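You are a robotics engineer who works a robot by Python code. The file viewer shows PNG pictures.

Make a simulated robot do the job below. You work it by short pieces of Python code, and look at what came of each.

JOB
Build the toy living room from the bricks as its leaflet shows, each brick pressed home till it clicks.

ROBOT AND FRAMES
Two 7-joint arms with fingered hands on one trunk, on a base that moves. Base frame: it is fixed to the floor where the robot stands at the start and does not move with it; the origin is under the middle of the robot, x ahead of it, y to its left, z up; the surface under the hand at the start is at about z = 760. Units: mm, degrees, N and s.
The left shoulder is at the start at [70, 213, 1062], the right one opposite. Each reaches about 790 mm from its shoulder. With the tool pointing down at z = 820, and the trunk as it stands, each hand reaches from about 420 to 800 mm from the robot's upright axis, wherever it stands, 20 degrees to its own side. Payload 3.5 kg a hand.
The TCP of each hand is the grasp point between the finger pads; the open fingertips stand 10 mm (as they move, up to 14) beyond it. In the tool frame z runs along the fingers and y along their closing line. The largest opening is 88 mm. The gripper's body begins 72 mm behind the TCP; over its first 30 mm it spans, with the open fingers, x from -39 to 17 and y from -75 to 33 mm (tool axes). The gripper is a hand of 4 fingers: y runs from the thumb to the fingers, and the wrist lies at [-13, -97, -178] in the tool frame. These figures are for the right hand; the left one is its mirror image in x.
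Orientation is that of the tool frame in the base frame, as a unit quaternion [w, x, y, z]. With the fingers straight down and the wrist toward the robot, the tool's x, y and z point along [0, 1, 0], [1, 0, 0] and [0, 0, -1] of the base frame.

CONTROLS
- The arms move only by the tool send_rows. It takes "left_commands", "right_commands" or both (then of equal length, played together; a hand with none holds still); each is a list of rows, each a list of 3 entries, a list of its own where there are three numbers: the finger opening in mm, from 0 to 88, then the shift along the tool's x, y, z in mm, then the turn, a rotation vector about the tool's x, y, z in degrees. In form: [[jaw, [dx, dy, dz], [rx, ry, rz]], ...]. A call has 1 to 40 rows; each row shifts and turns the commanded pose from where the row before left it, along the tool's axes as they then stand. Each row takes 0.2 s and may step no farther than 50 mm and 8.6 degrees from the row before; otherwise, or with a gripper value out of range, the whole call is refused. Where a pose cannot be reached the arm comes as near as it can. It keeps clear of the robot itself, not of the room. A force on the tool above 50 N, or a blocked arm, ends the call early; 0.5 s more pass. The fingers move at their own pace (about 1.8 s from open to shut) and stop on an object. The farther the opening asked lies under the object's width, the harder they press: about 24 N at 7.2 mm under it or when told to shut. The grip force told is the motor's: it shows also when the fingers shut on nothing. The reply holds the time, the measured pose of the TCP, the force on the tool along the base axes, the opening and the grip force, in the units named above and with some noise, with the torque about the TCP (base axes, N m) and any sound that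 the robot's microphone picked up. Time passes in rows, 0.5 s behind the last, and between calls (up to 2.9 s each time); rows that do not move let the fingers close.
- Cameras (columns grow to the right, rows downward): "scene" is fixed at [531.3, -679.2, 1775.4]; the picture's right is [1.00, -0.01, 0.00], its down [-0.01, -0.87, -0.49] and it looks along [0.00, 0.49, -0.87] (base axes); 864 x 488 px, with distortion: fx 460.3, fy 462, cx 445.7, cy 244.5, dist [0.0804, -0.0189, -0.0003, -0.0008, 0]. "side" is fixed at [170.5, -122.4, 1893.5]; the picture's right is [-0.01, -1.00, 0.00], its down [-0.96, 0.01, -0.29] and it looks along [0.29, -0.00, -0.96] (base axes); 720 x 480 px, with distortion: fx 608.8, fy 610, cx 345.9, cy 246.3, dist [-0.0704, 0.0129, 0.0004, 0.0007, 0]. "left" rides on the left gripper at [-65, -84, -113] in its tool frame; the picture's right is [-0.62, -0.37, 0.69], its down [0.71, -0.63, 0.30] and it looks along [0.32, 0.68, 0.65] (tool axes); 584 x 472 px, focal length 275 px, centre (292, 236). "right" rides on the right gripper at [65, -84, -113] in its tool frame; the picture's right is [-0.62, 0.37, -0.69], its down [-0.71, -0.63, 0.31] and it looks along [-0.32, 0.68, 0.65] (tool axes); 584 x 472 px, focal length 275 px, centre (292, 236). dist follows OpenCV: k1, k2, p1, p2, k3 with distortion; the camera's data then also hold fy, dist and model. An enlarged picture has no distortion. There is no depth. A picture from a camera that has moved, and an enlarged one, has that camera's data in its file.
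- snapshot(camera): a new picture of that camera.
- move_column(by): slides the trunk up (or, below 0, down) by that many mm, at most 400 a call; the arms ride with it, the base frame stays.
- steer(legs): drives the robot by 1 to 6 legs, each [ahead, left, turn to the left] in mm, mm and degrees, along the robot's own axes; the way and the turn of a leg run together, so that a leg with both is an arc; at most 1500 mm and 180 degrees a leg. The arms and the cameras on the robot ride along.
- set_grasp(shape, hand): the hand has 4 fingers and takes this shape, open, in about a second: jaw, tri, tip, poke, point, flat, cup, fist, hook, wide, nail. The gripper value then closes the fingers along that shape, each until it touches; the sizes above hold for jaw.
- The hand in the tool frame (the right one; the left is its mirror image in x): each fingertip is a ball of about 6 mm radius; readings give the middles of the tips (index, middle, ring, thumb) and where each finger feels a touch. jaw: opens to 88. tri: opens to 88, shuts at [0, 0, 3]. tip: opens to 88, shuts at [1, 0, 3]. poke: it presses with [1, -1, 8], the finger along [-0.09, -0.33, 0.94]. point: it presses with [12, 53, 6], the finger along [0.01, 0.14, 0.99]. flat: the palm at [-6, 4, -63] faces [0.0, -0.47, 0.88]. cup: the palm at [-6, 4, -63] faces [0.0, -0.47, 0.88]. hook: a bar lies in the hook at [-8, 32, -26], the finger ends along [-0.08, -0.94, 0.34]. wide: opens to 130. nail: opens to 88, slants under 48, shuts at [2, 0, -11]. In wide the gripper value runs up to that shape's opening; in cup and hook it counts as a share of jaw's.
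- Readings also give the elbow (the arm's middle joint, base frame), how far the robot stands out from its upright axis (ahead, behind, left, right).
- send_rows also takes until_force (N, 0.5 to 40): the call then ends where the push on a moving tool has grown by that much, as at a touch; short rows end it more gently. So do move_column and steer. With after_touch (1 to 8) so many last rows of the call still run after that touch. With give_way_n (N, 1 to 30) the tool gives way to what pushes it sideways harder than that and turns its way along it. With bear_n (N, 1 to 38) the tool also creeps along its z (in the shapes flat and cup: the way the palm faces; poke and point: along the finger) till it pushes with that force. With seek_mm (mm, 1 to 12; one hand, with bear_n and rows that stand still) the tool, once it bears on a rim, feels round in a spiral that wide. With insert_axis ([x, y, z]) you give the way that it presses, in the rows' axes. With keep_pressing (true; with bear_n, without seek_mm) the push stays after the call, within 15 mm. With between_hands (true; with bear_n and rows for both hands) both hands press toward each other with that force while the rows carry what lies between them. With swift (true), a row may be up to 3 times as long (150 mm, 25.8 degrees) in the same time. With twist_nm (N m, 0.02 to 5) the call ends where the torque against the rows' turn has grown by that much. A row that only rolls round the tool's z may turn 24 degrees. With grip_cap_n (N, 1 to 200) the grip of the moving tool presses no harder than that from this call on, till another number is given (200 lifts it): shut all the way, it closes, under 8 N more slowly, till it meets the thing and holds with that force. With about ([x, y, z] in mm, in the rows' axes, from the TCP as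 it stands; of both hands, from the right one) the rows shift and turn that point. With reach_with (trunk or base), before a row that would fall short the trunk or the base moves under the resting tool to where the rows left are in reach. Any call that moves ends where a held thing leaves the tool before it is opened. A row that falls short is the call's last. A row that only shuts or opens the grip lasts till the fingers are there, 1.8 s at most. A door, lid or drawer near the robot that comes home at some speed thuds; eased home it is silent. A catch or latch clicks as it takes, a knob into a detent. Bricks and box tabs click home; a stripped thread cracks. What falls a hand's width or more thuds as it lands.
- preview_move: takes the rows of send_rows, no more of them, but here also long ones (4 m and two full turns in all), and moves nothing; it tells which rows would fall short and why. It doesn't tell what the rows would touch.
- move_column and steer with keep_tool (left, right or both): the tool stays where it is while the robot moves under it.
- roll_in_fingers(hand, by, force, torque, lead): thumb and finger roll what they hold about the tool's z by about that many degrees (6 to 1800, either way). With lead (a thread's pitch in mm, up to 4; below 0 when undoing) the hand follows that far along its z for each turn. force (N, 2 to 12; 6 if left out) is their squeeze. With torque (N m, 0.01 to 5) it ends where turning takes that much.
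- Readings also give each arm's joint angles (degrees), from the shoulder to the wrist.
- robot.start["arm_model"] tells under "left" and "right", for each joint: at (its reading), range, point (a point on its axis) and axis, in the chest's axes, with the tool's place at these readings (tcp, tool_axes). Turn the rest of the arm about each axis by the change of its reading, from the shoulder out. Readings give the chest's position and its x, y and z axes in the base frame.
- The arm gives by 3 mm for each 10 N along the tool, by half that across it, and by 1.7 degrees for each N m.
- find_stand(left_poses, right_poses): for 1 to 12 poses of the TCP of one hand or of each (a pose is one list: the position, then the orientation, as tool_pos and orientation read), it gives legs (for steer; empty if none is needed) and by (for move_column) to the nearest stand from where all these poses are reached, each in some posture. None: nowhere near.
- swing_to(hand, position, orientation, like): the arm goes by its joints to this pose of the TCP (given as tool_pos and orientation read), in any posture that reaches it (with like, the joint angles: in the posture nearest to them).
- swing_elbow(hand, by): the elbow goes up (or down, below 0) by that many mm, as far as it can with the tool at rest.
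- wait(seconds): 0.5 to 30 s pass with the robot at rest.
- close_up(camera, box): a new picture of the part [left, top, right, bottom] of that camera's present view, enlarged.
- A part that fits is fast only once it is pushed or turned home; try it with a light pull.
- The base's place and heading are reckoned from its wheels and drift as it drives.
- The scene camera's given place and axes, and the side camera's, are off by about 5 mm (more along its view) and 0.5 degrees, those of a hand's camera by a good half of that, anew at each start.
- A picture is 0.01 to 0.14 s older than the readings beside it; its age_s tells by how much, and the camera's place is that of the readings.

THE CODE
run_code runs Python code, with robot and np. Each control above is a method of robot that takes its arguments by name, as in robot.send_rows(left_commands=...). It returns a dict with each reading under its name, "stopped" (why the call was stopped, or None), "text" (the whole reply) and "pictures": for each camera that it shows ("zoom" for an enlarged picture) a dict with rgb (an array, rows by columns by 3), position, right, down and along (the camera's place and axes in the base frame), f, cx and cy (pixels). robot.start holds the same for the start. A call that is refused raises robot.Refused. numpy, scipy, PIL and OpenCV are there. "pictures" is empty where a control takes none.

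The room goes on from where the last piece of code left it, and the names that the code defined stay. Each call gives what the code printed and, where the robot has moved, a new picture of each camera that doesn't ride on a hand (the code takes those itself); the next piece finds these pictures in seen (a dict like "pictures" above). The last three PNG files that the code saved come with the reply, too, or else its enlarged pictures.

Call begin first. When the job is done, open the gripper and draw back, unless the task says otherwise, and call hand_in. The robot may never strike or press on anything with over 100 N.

Request:
begin()

```text
The code runs in /workdir/runs/start0.
time_s: 0.0
left_tool_pos: [555.8, 74.8, 1033.1]
left_orientation: [-0.001, 0.707, 0.707, 0.0]
left_contact_force: [-0.6, -0.2, -0.7]
left_moment: [0.0, 0.05, 0.01]
left_grip_width: 87.7
left_grasp_force: 0.0
left_shape: jaw
left_fingertips: [[-4.2, 49.1, 2.8], [9.6, 50.0, 3.3], [23.7, 50.1, -0.6], [0.0, -49.6, 1.2]]
left_joint angles: [156.9, -1.6, 26.8, 96.1, 24.5, -24.3, 4.8]
left_elbow: [209.6, 187.1, 1322.2]
right_tool_pos: [429.8, -389.2, 1087.3]
right_orientation: [0.0, 0.707, 0.707, -0.001]
right_contact_force: [0.6, -0.3, 0.2]
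right_moment: [0.05, 0.01, 0.01]
right_grip_width: 87.5
right_grasp_force: 0.1
right_shape: jaw
right_fingertips: [[4.6, 48.8, 1.9], [-8.6, 50.0, 2.9], [-23.3, 50.1, -0.6], [0.2, -50.3, 0.8]]
right_joint angles: [163.0, -7.9, -61.9, 107.8, -57.9, -27.3, -8.8]
right_elbow: [170.4, -195.6, 1340.9]
trunk travel left (down, up): [-625.0, 215.0]
robot x, y, heading: [2.6, -0.2, 0.2]
stands out: [621.0, 265.0, 271.0, 442.0]
chest position: [2.7, -1.7, 1060.9]
chest axes: [[1.0, 0.0, -0.0026], [0.0, 1.0, 0.0008], [0.0026, -0.0008, 1.0]]
at 0 s; pictures: scene, side
```

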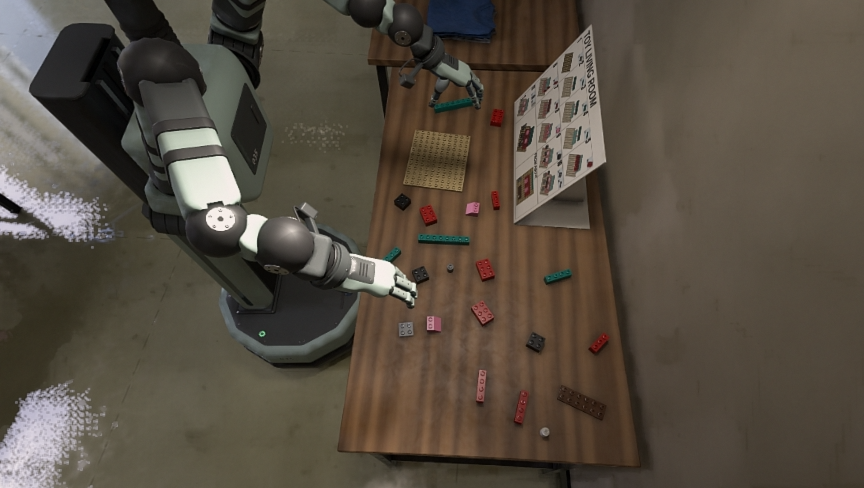

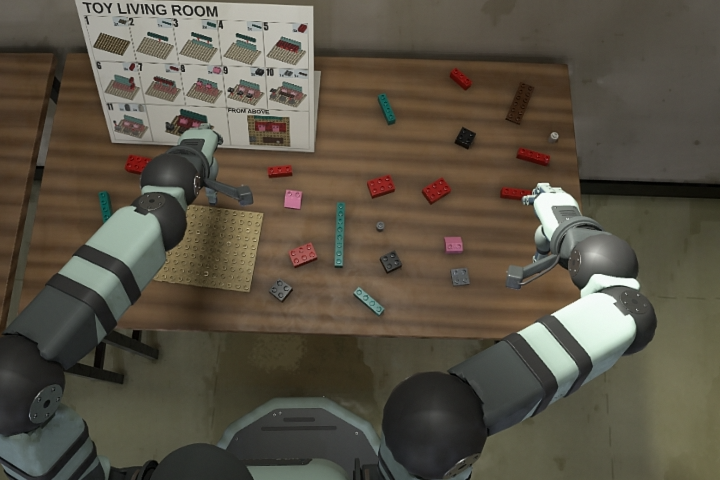

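```python
import os
print(os.getcwd())
print(robot.start.keys())
r=robot.close_up(camera='side', box=[70,0,330,160])
print(r['text'])
z=r['pictures']['zoom']; print(z['rgb'].shape, {k:v for k,v in z.items() if k!='rgb'})
print(robot.start['arm_model'])
```

```text
/workdir/runs/start0
dict_keys(['stopped', 'text', 'time_s', 'left_tool_pos', 'left_orientation', 'left_contact_force', 'left_moment', 'left_grip_width', 'left_grasp_force', 'left_shape', 'left_fingertips', 'left_joint angles', 'left_elbow', 'right_tool_pos', 'right_orientation', 'right_contact_force', 'right_moment', 'right_grip_width', 'right_grasp_force', 'right_shape', 'right_fingertips', 'right_joint angles', 'right_elbow', 'trunk travel left (down, up)', 'robot x, y, heading', 'stands out', 'chest position', 'chest axes', 'pictures', 'arm_model'])
2.69 times; it has an f, cx and cy of its own
(482, 720, 3) {'position': array([ 170.5, -122.4, 1893.5]), 'right': array([-0.0143, -0.9999,  0.    ]), 'down': array([-0.9566,  0.0137, -0.2912]), 'along': array([ 0.2912, -0.0042, -0.9567]), 'f': 1638.0, 'cx': 762.8, 'cy': 696.8, 'age_s': 0.036}
{'left': {'at': [156.93, -1.63, 26.77, 96.08, 24.52, -24.32, 4.78], 'range': [[-66.0, 170.0], [-23.0, 147.0], [-147.0, 147.0], [2.0, 144.0], [-84.0, 84.0], [-115.0, 115.0], [-172.0, 172.0]], 'point': [[67.2, 146.2, 0.2], [67.2, 213.7, 0.2], [101.7, 211.3, 81.7], [205.8, 192.5, 261.5], [390.4, 91.7, 186.1], [453.9, 89.2, 151.6], [487.2, 89.1, 107.8]], 'axis': [[0.0, -1.0, 0.0008], [-0.9211, 0.0003, 0.3894], [-0.3893, 0.0277, -0.9207], [0.4248, 0.8923, -0.1527], [0.4736, -0.0753, 0.8775], [-0.0664, -0.9966, -0.0497], [-0.6052, 0.0006, 0.7961]], 'slides': [False, False, False, False, False, False, False], 'tcp': [551.6, 76.4, -25.8], 'tool_axes': [[0.0, 1.0, -0.0007], [1.0,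 0.0, 0.0043], [0.0043, -0.0007, -1.0]]}, 'right': {'at': [163.01, -7.88, -61.92, 107.8, -57.86, -27.3, -8.84], 'range': [[-66.0, 170.0], [-23.0, 147.0], [-147.0, 147.0], [2.0, 144.0], [-84.0, 84.0], [-115.0, 115.0], [-172.0, 172.0]], 'point': [[67.2, -144.6, 0.4], [67.2, -212.1, 0.5], [92.7, -199.9, 84.4], [166.0, -196.7, 279.7], [261.2, -394.3, 237.2], [326.2, -399.4, 205.8], [359.4, -399.5, 162.1]], 'axis': [[0.0, -1.0, 0.0008], [0.9571, -0.0002, -0.2898], [0.287, 0.1379, 0.9479], [0.8257, 0.466, -0.3178], [-0.4217, 0.1358, -0.8965], [-0.1221, -0.9882, -0.0922], [0.605, -0.0005, -0.7962]], 'slides': [False, False, False, False, False, False, False], 'tcp': [423.8, -387.0, 28.4], 'tool_axes': [[-0.0003, 1.0, -0.0008], [1.0, 0.0003, 0.004], [0.004, -0.0008, -1.0]]}}
at 0 s; pictures: 002_zoom.png
```

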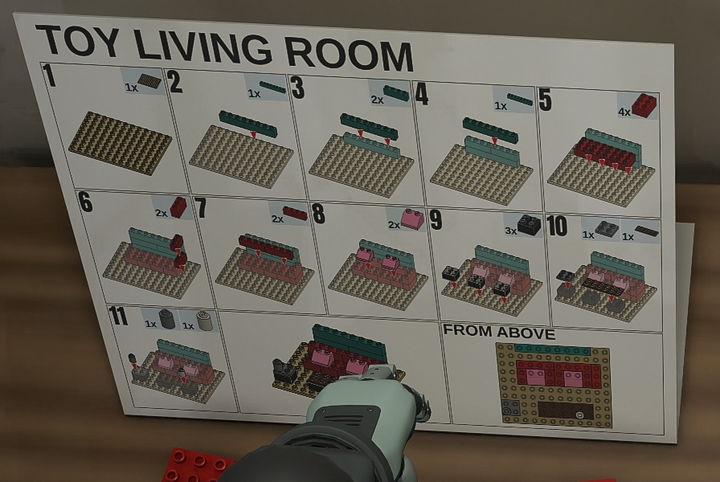

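```python
from PIL import Image
import cv2
def save(img,name):
    Image.fromarray(np.ascontiguousarray(img).astype(np.uint8)).save(name)
def cu(cam,box):
    return robot.close_up(camera=cam, box=[int(b) for b in box])['pictures']['zoom']
def up(img,s): return cv2.resize(img,None,fx=s,fy=s,interpolation=cv2.INTER_CUBIC)
a=cu('side',[80,12,200,72]); b=cu('side',[196,12,316,72]);
print(a['rgb'].shape,b['rgb'].shape)
save(up(a['rgb'],2),'a.png'); save(up(b['rgb'],2),'b.png')
c=cu('side',[200,96,320,156]); save(up(c['rgb'],2),'c.png')
```

```text
(482, 720, 3) (482, 720, 3)
at 0 s; pictures: a.png, b.png, c.png
```

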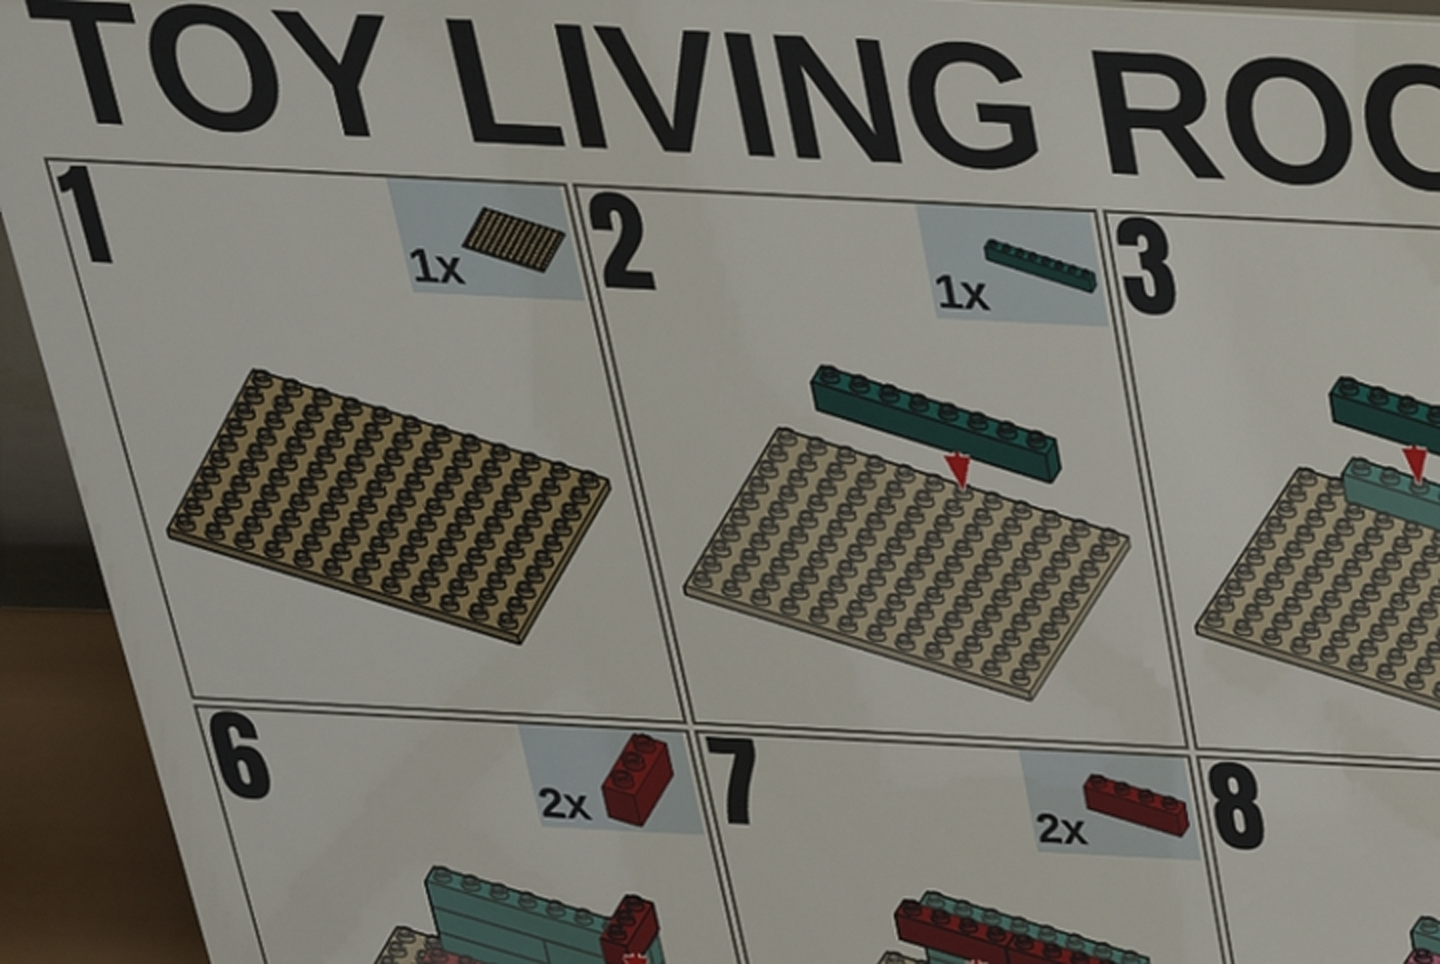

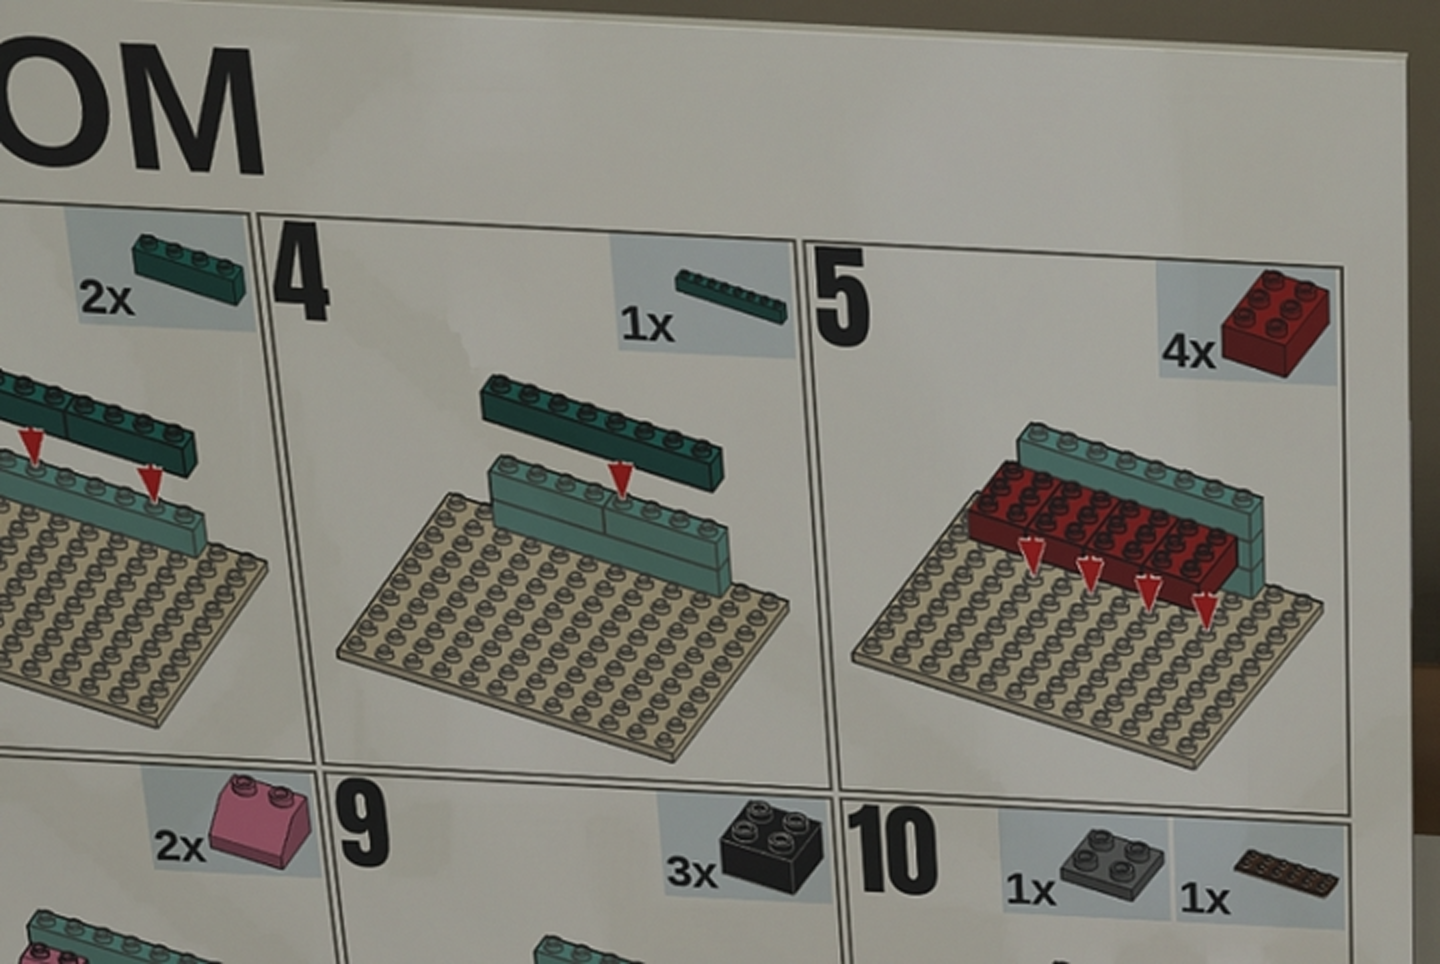

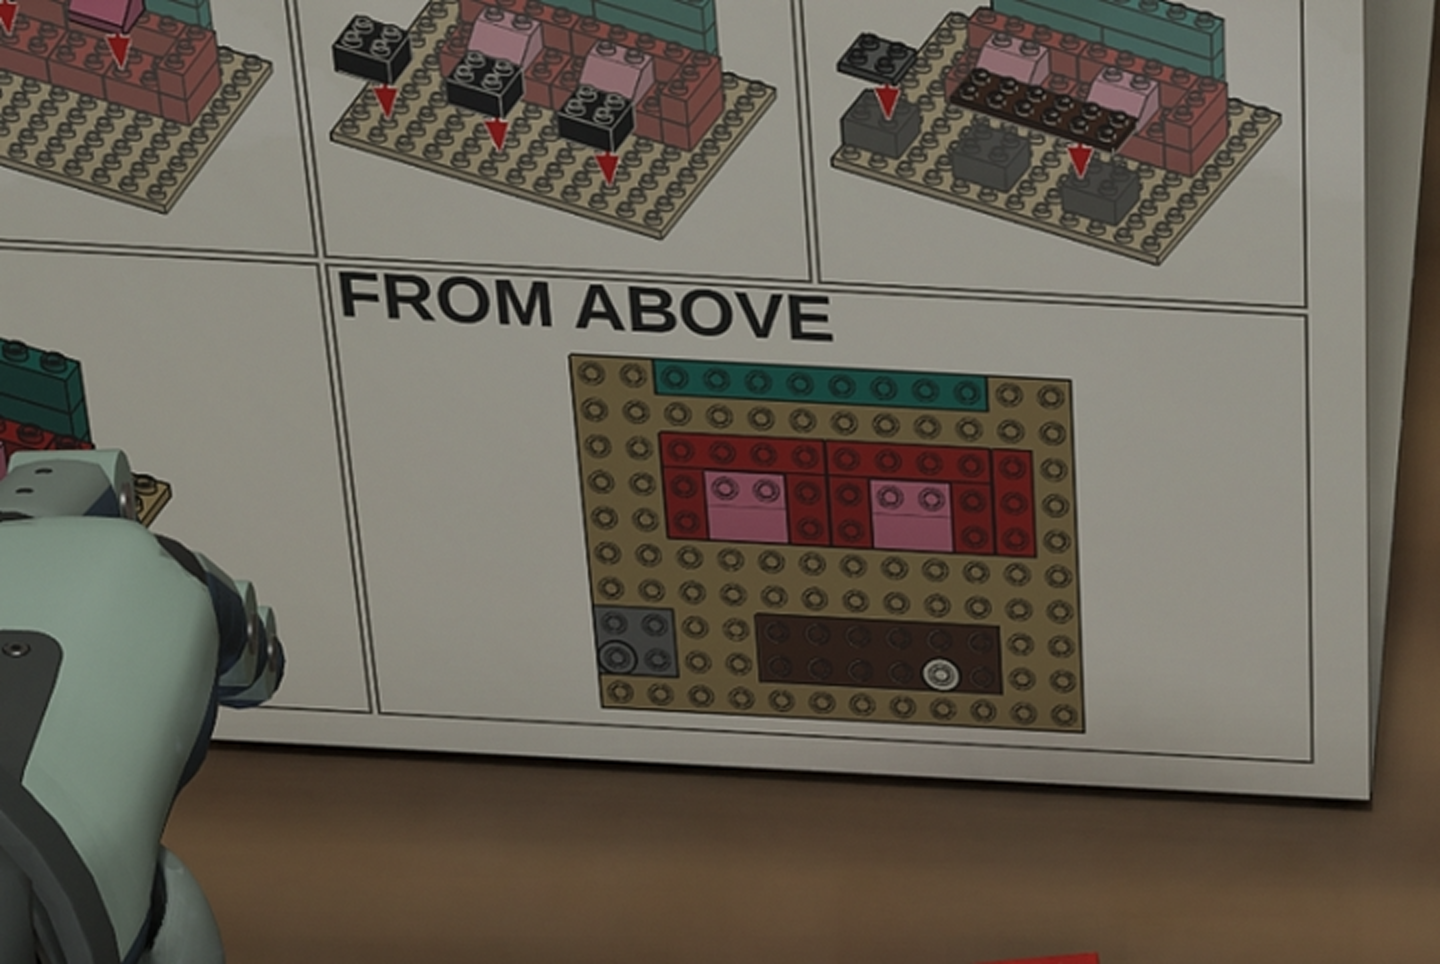

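```python
a=cu('side',[88,55,208,115]); b=cu('side',[196,55,316,115]);c=cu('side',[100,95,220,155])
save(up(a['rgb'],2),'a.png'); save(up(b['rgb'],2),'b.png'); save(up(c['rgb'],2),'c.png')
```

```text
at 0 s; pictures: a.png, b.png, c.png
```

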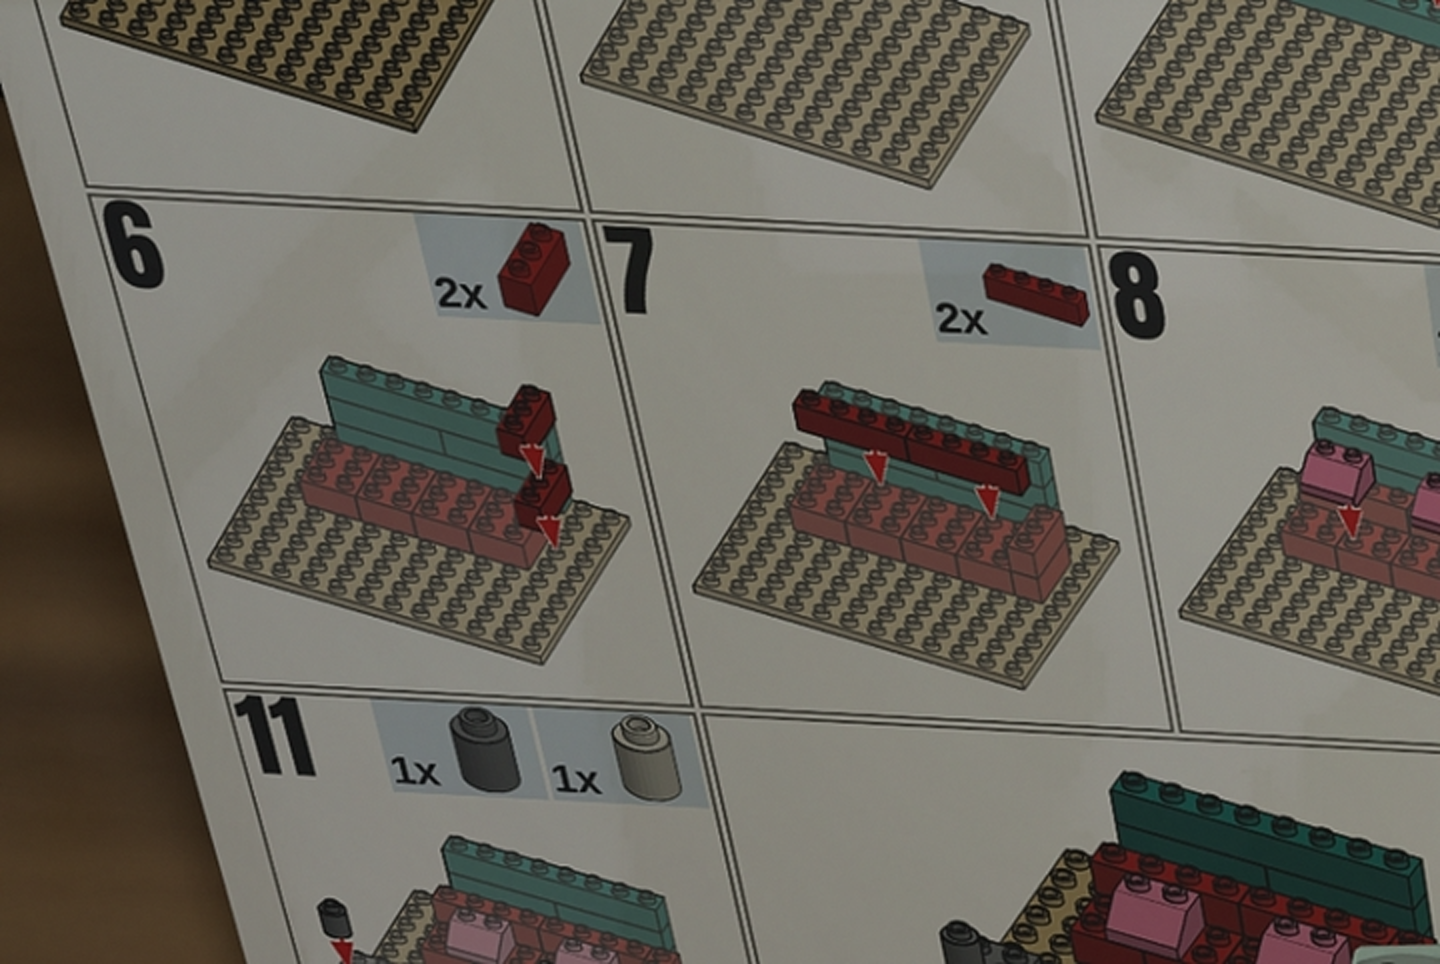

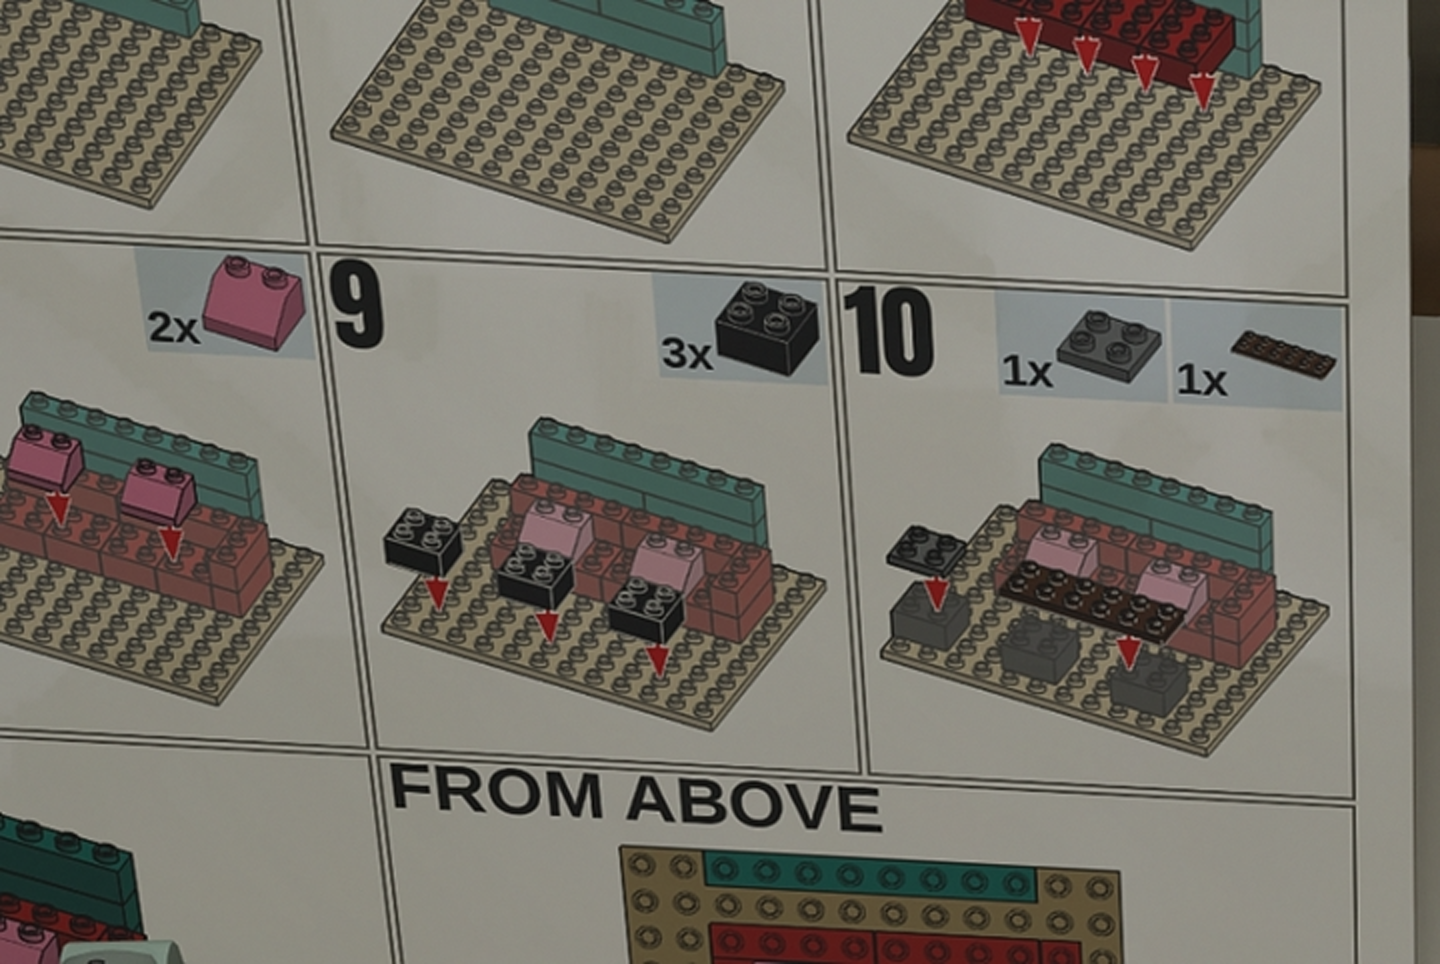

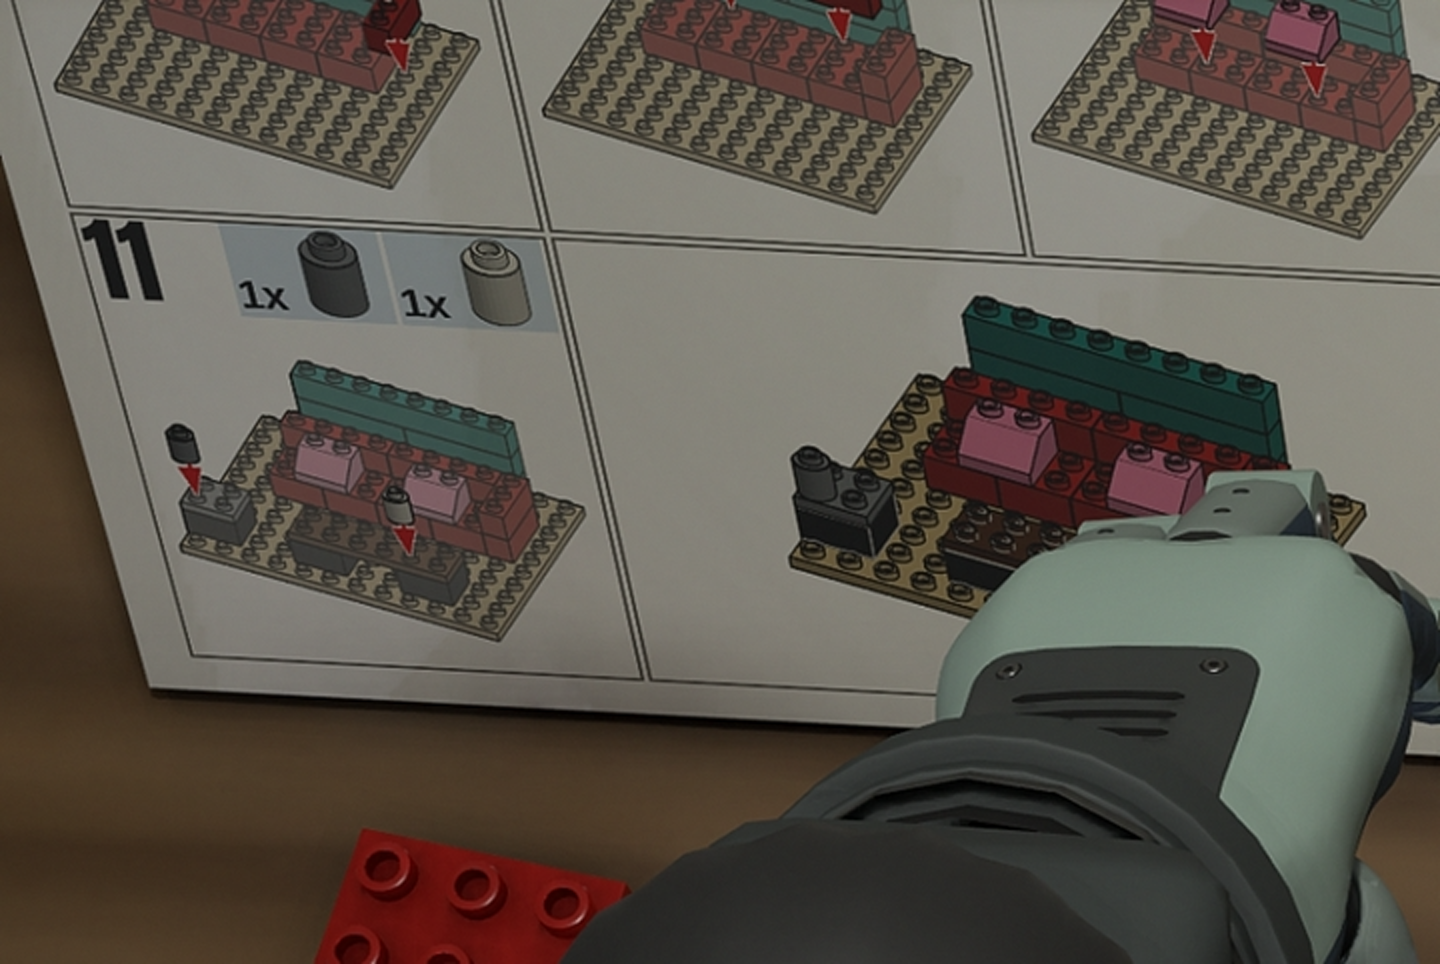

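```python
lib = r'''
import numpy as np, cv2, time
from PIL import Image
from scipy.spatial.transform import Rotation as Rot
np.set_printoptions(precision=2, suppress=True, linewidth=160)
def q2R(q): return Rot.from_quat([q[1],q[2],q[3],q[0]]).as_matrix()
def R2q(R):
    q=Rot.from_matrix(R).as_quat(); return [float(q[3]),float(q[0]),float(q[1]),float(q[2])]
def Rz(a): return Rot.from_euler('z',a,degrees=True).as_matrix()
def Rx(a): return Rot.from_euler('x',a,degrees=True).as_matrix()
def Ry(a): return Rot.from_euler('y',a,degrees=True).as_matrix()
R0=np.array([[0,1,0],[1,0,0],[0,0,-1.]])
def Rdown(yaw=0,tx=0,ty=0): return Rz(yaw)@R0@Rx(tx)@Ry(ty)
def yaw_of(R): return np.degrees(np.arctan2(R[1,1],R[0,1]))
'''
open('lib0.py','w').write(lib); exec(lib)
S={'last':robot.start}
def upd(r):
    if 'left_tool_pos' in r: S['last']=r
    return r
def pose(h,r=None):
    r=r or S['last']; return np.array(r[h+'_tool_pos'],float), q2R(r[h+'_orientation'])
a=cu('side',[250,150,490,330]); save(up(a['rgb'],2),'a.png')
b=cu('side',[360,55,600,215]); save(up(b['rgb'],2),'b.png')
c=cu('scene',[380,50,540,200]); save(up(c['rgb'],2),'c.png')
print({k:{kk:vv for kk,vv in v.items() if kk!='rgb'} for k,v in robot.start['pictures'].items()})
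```

```text
{'scene': {'position': array([ 531.3, -679.2, 1775.4]), 'right': array([ 1.  , -0.01,  0.  ]), 'down': array([-0.01, -0.87, -0.49]), 'along': array([ 0.  ,  0.49, -0.87]), 'f': 460.3, 'cx': 445.7, 'cy': 244.5, 'fy': 462.0, 'dist': array([ 0.08, -0.02, -0.  , -0.  ,  0.  ]), 'model': 'radial', 'age_s': 0.025}, 'right': {'position': array([ 345.8, -325.7, 1199.8]), 'right': array([ 0.37, -0.62,  0.69]), 'down': array([-0.63, -0.71, -0.3 ]), 'along': array([ 0.68, -0.32, -0.66]), 'f': 274.9, 'cx': 292.0, 'cy': 236.0, 'age_s': 0.025}, 'left': {'position': array([ 474.3,   10.1, 1146.7]), 'right': array([-0.37, -0.62, -0.69]), 'down': array([-0.63,  0.72, -0.3 ]), 'along': array([ 0.68,  0.33, -0.65]), 'f': 274.9, 'cx': 292.0, 'cy': 236.0, 'age_s': 0.033}, 'side': {'position': array([ 170.5, -122.4, 1893.5]), 'right': array([-0.01, -1.  ,  0.  ]), 'down': array([-0.96,  0.01, -0.29]), 'along': array([ 0.29, -0.  , -0.96]), 'f': 608.8, 'cx': 345.9, 'cy': 246.3, 'fy': 610.0, 'dist': array([-0.07,  0.01,  0.  ,  0.  ,  0.  ]), 'model': 'radial', 'age_s': 0.036}}
at 0 s; pictures: a.png, b.png, c.png
```

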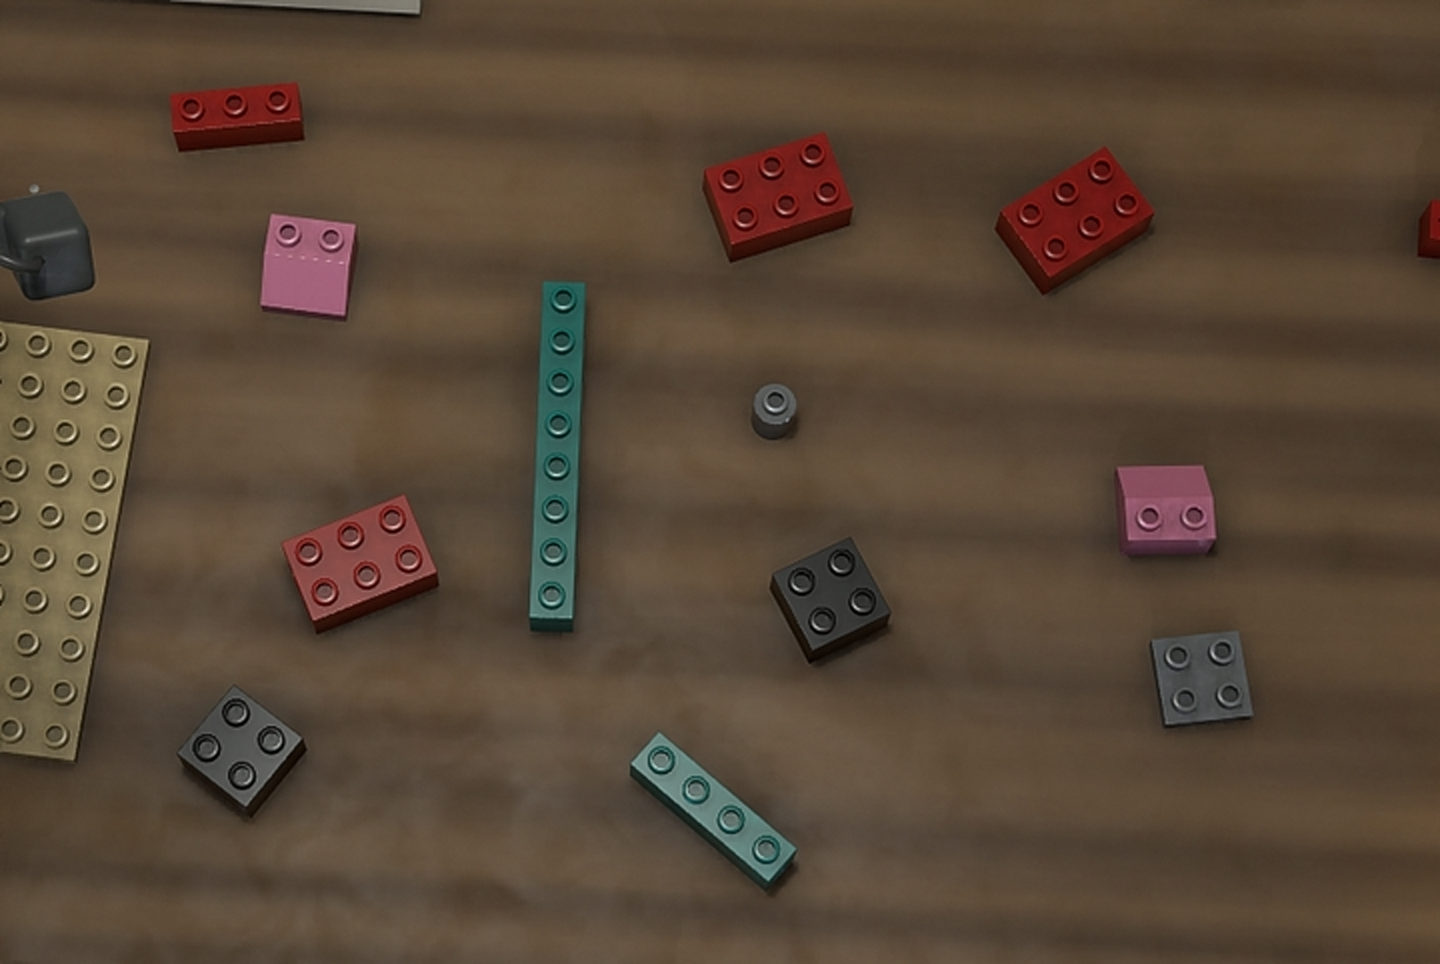

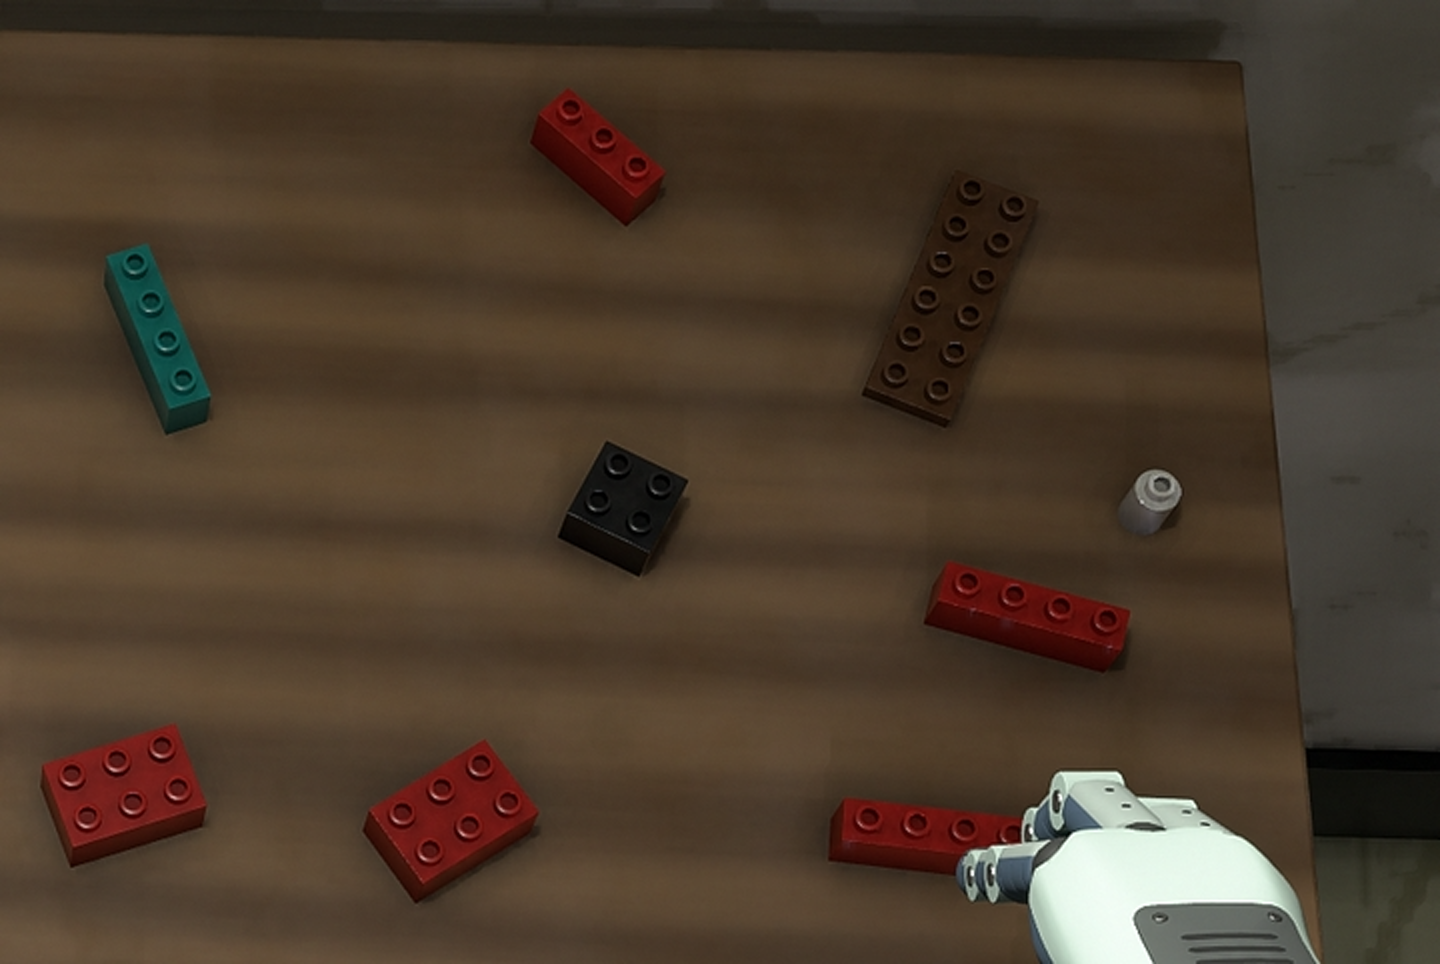

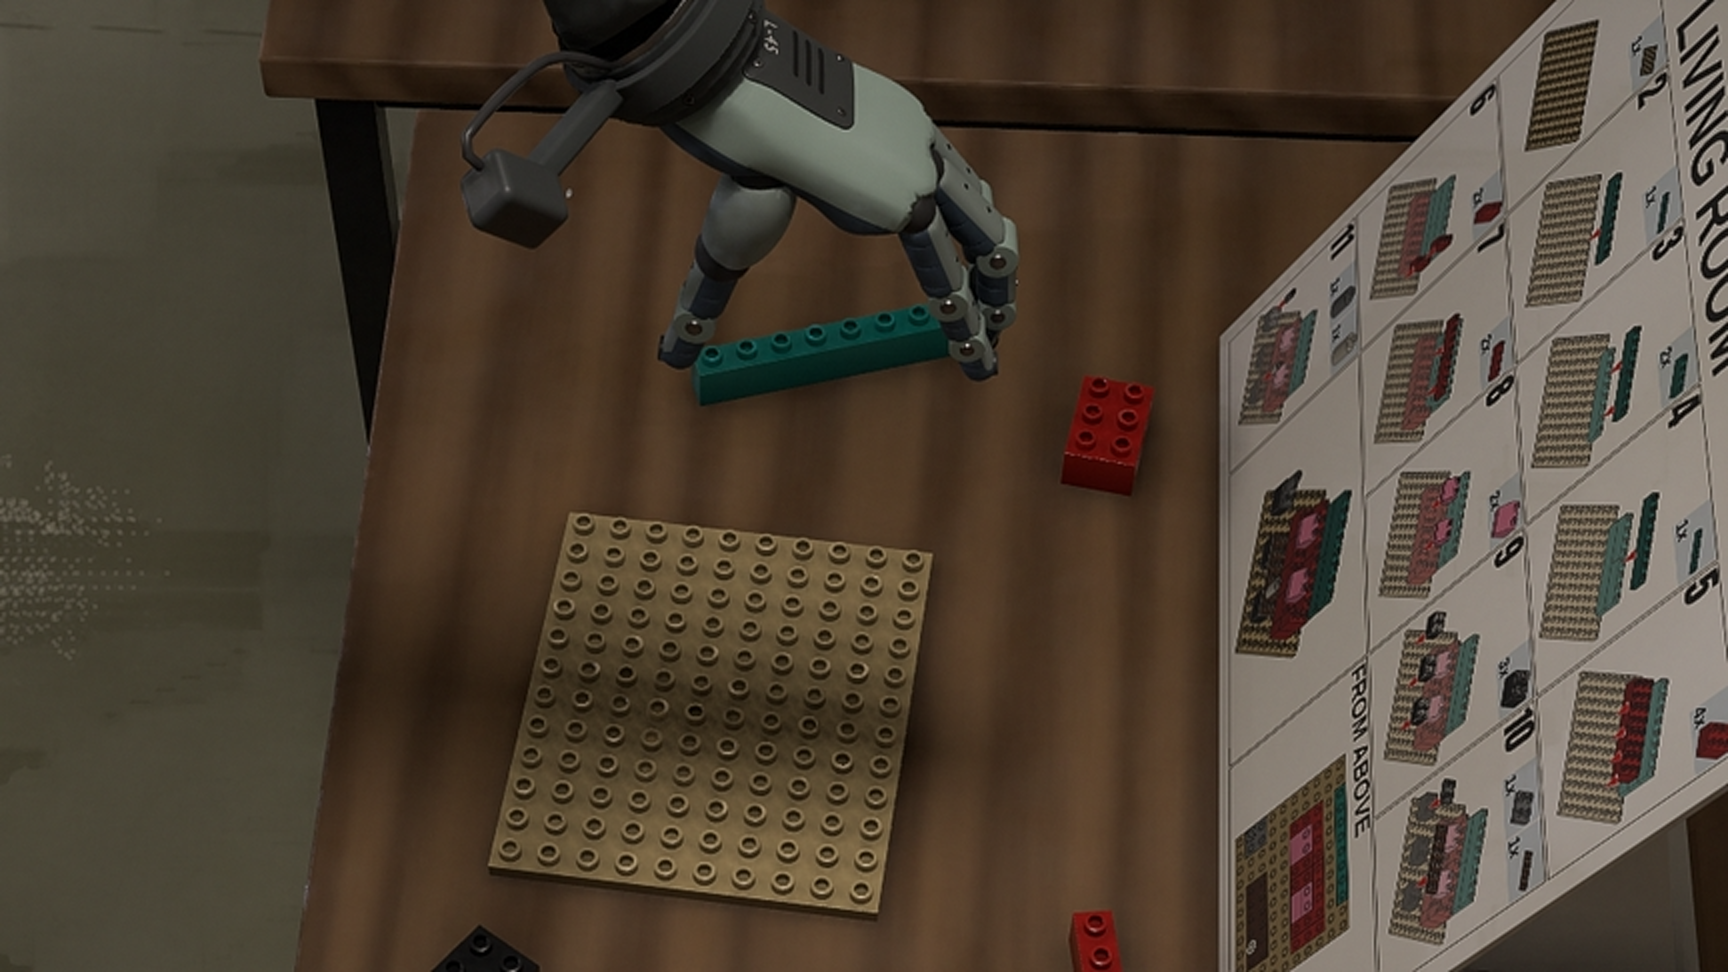

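```python
np.set_printoptions(precision=4)
for h in ['left','right']:
    r=robot.snapshot(camera=h); p=r['pictures'][h]; save(up(p['rgb'],2),h+'.png')
    print(r['text']); print(r.keys()); print({k:v for k,v in p.items() if k!='rgb'})
for i in range(3):
    r=upd(robot.wait(seconds=0.5)); print(r['left_tool_pos'],r['left_orientation'],r['right_tool_pos'],r['right_orientation'],r['robot x, y, heading'])
print(r['text'])
np.set_printoptions(precision=2)
```

```text
taken
dict_keys(['stopped', 'text', 'taken', 'pictures'])
{'position': array([ 474.3,   10.1, 1146.7]), 'right': array([-0.3689, -0.6183, -0.694 ]), 'down': array([-0.6296,  0.7155, -0.3027]), 'along': array([ 0.6837,  0.3253, -0.6532]), 'f': 274.9, 'cx': 292.0, 'cy': 236.0, 'age_s': 0.033}
taken
dict_keys(['stopped', 'text', 'taken', 'pictures'])
{'position': array([ 345.8, -325.7, 1199.8]), 'right': array([ 0.37  , -0.6201,  0.6918]), 'down': array([-0.6305, -0.7145, -0.3033]), 'along': array([ 0.6823, -0.324 , -0.6554]), 'f': 274.9, 'cx': 292.0, 'cy': 236.0, 'age_s': 0.025}
[556.4, 76.3, 1033.3] [-0.001, 0.707, 0.707, 0.0] [430.0, -389.0, 1087.3] [-0.001, 0.707, 0.707, 0.0] [2.6, -0.2, 0.2]
[556.3, 76.2, 1033.1] [-0.001, 0.707, 0.707, 0.0] [430.0, -389.1, 1087.4] [-0.001, 0.707, 0.707, 0.0] [2.6, -0.2, 0.2]
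[556.3, 76.2, 1033.1] [-0.001, 0.707, 0.707, 0.0] [430.0, -389.1, 1087.4] [-0.001, 0.707, 0.707, 0.0] [2.6, -0.2, 0.2]
time_s: 1.5
left_tool_pos: [556.3, 76.2, 1033.1]
left_orientation: [-0.001, 0.707, 0.707, 0.0]
left_contact_force: [0.0, -0.3, 0.0]
left_mean force: [0.21, -0.1, -0.33]
left_moment: [0.02, 0.03, -0.01]
left_grip_width: 87.7
left_grasp_force: 0.1
left_shape: jaw
left_fingertips: [[-4.2, 49.1, 2.8], [9.6, 50.0, 3.3], [23.7, 50.1, -0.6], [0.0, -49.6, 1.2]]
left_joint angles: [156.9, -1.7, 26.7, 95.9, 24.5, -24.5, 4.7]
left_elbow: [209.6, 187.1, 1322.2]
right_tool_pos: [430.0, -389.1, 1087.4]
right_orientation: [-0.001, 0.707, 0.707, 0.0]
right_contact_force: [-0.6, -0.3, -0.5]
right_mean force: [0.38, -0.1, 0.28]
right_moment: [-0.02, -0.02, 0.02]
right_grip_width: 87.5
right_grasp_force: 0.0
right_shape: jaw
right_fingertips: [[4.6, 48.8, 1.9], [-8.6, 50.0, 2.9], [-23.3, 50.1, -0.6], [0.2, -50.3, 0.8]]
right_joint angles: [163.0, -7.8, -61.9, 107.7, -57.9, -27.4, -8.7]
right_elbow: [169.6, -194.4, 1340.1]
trunk travel left (down, up): [-625.0, 215.0]
robot x, y, heading: [2.6, -0.2, 0.2]
stands out: [621.0, 265.0, 271.0, 442.0]
chest position: [2.6, -1.7, 1060.9]
chest axes: [[1.0, 0.0, -0.0026], [0.0, 1.0, 0.0008], [0.0026, -0.0008, 1.0]]
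at 2 s; pictures: scene, side, left.png, right.png
```

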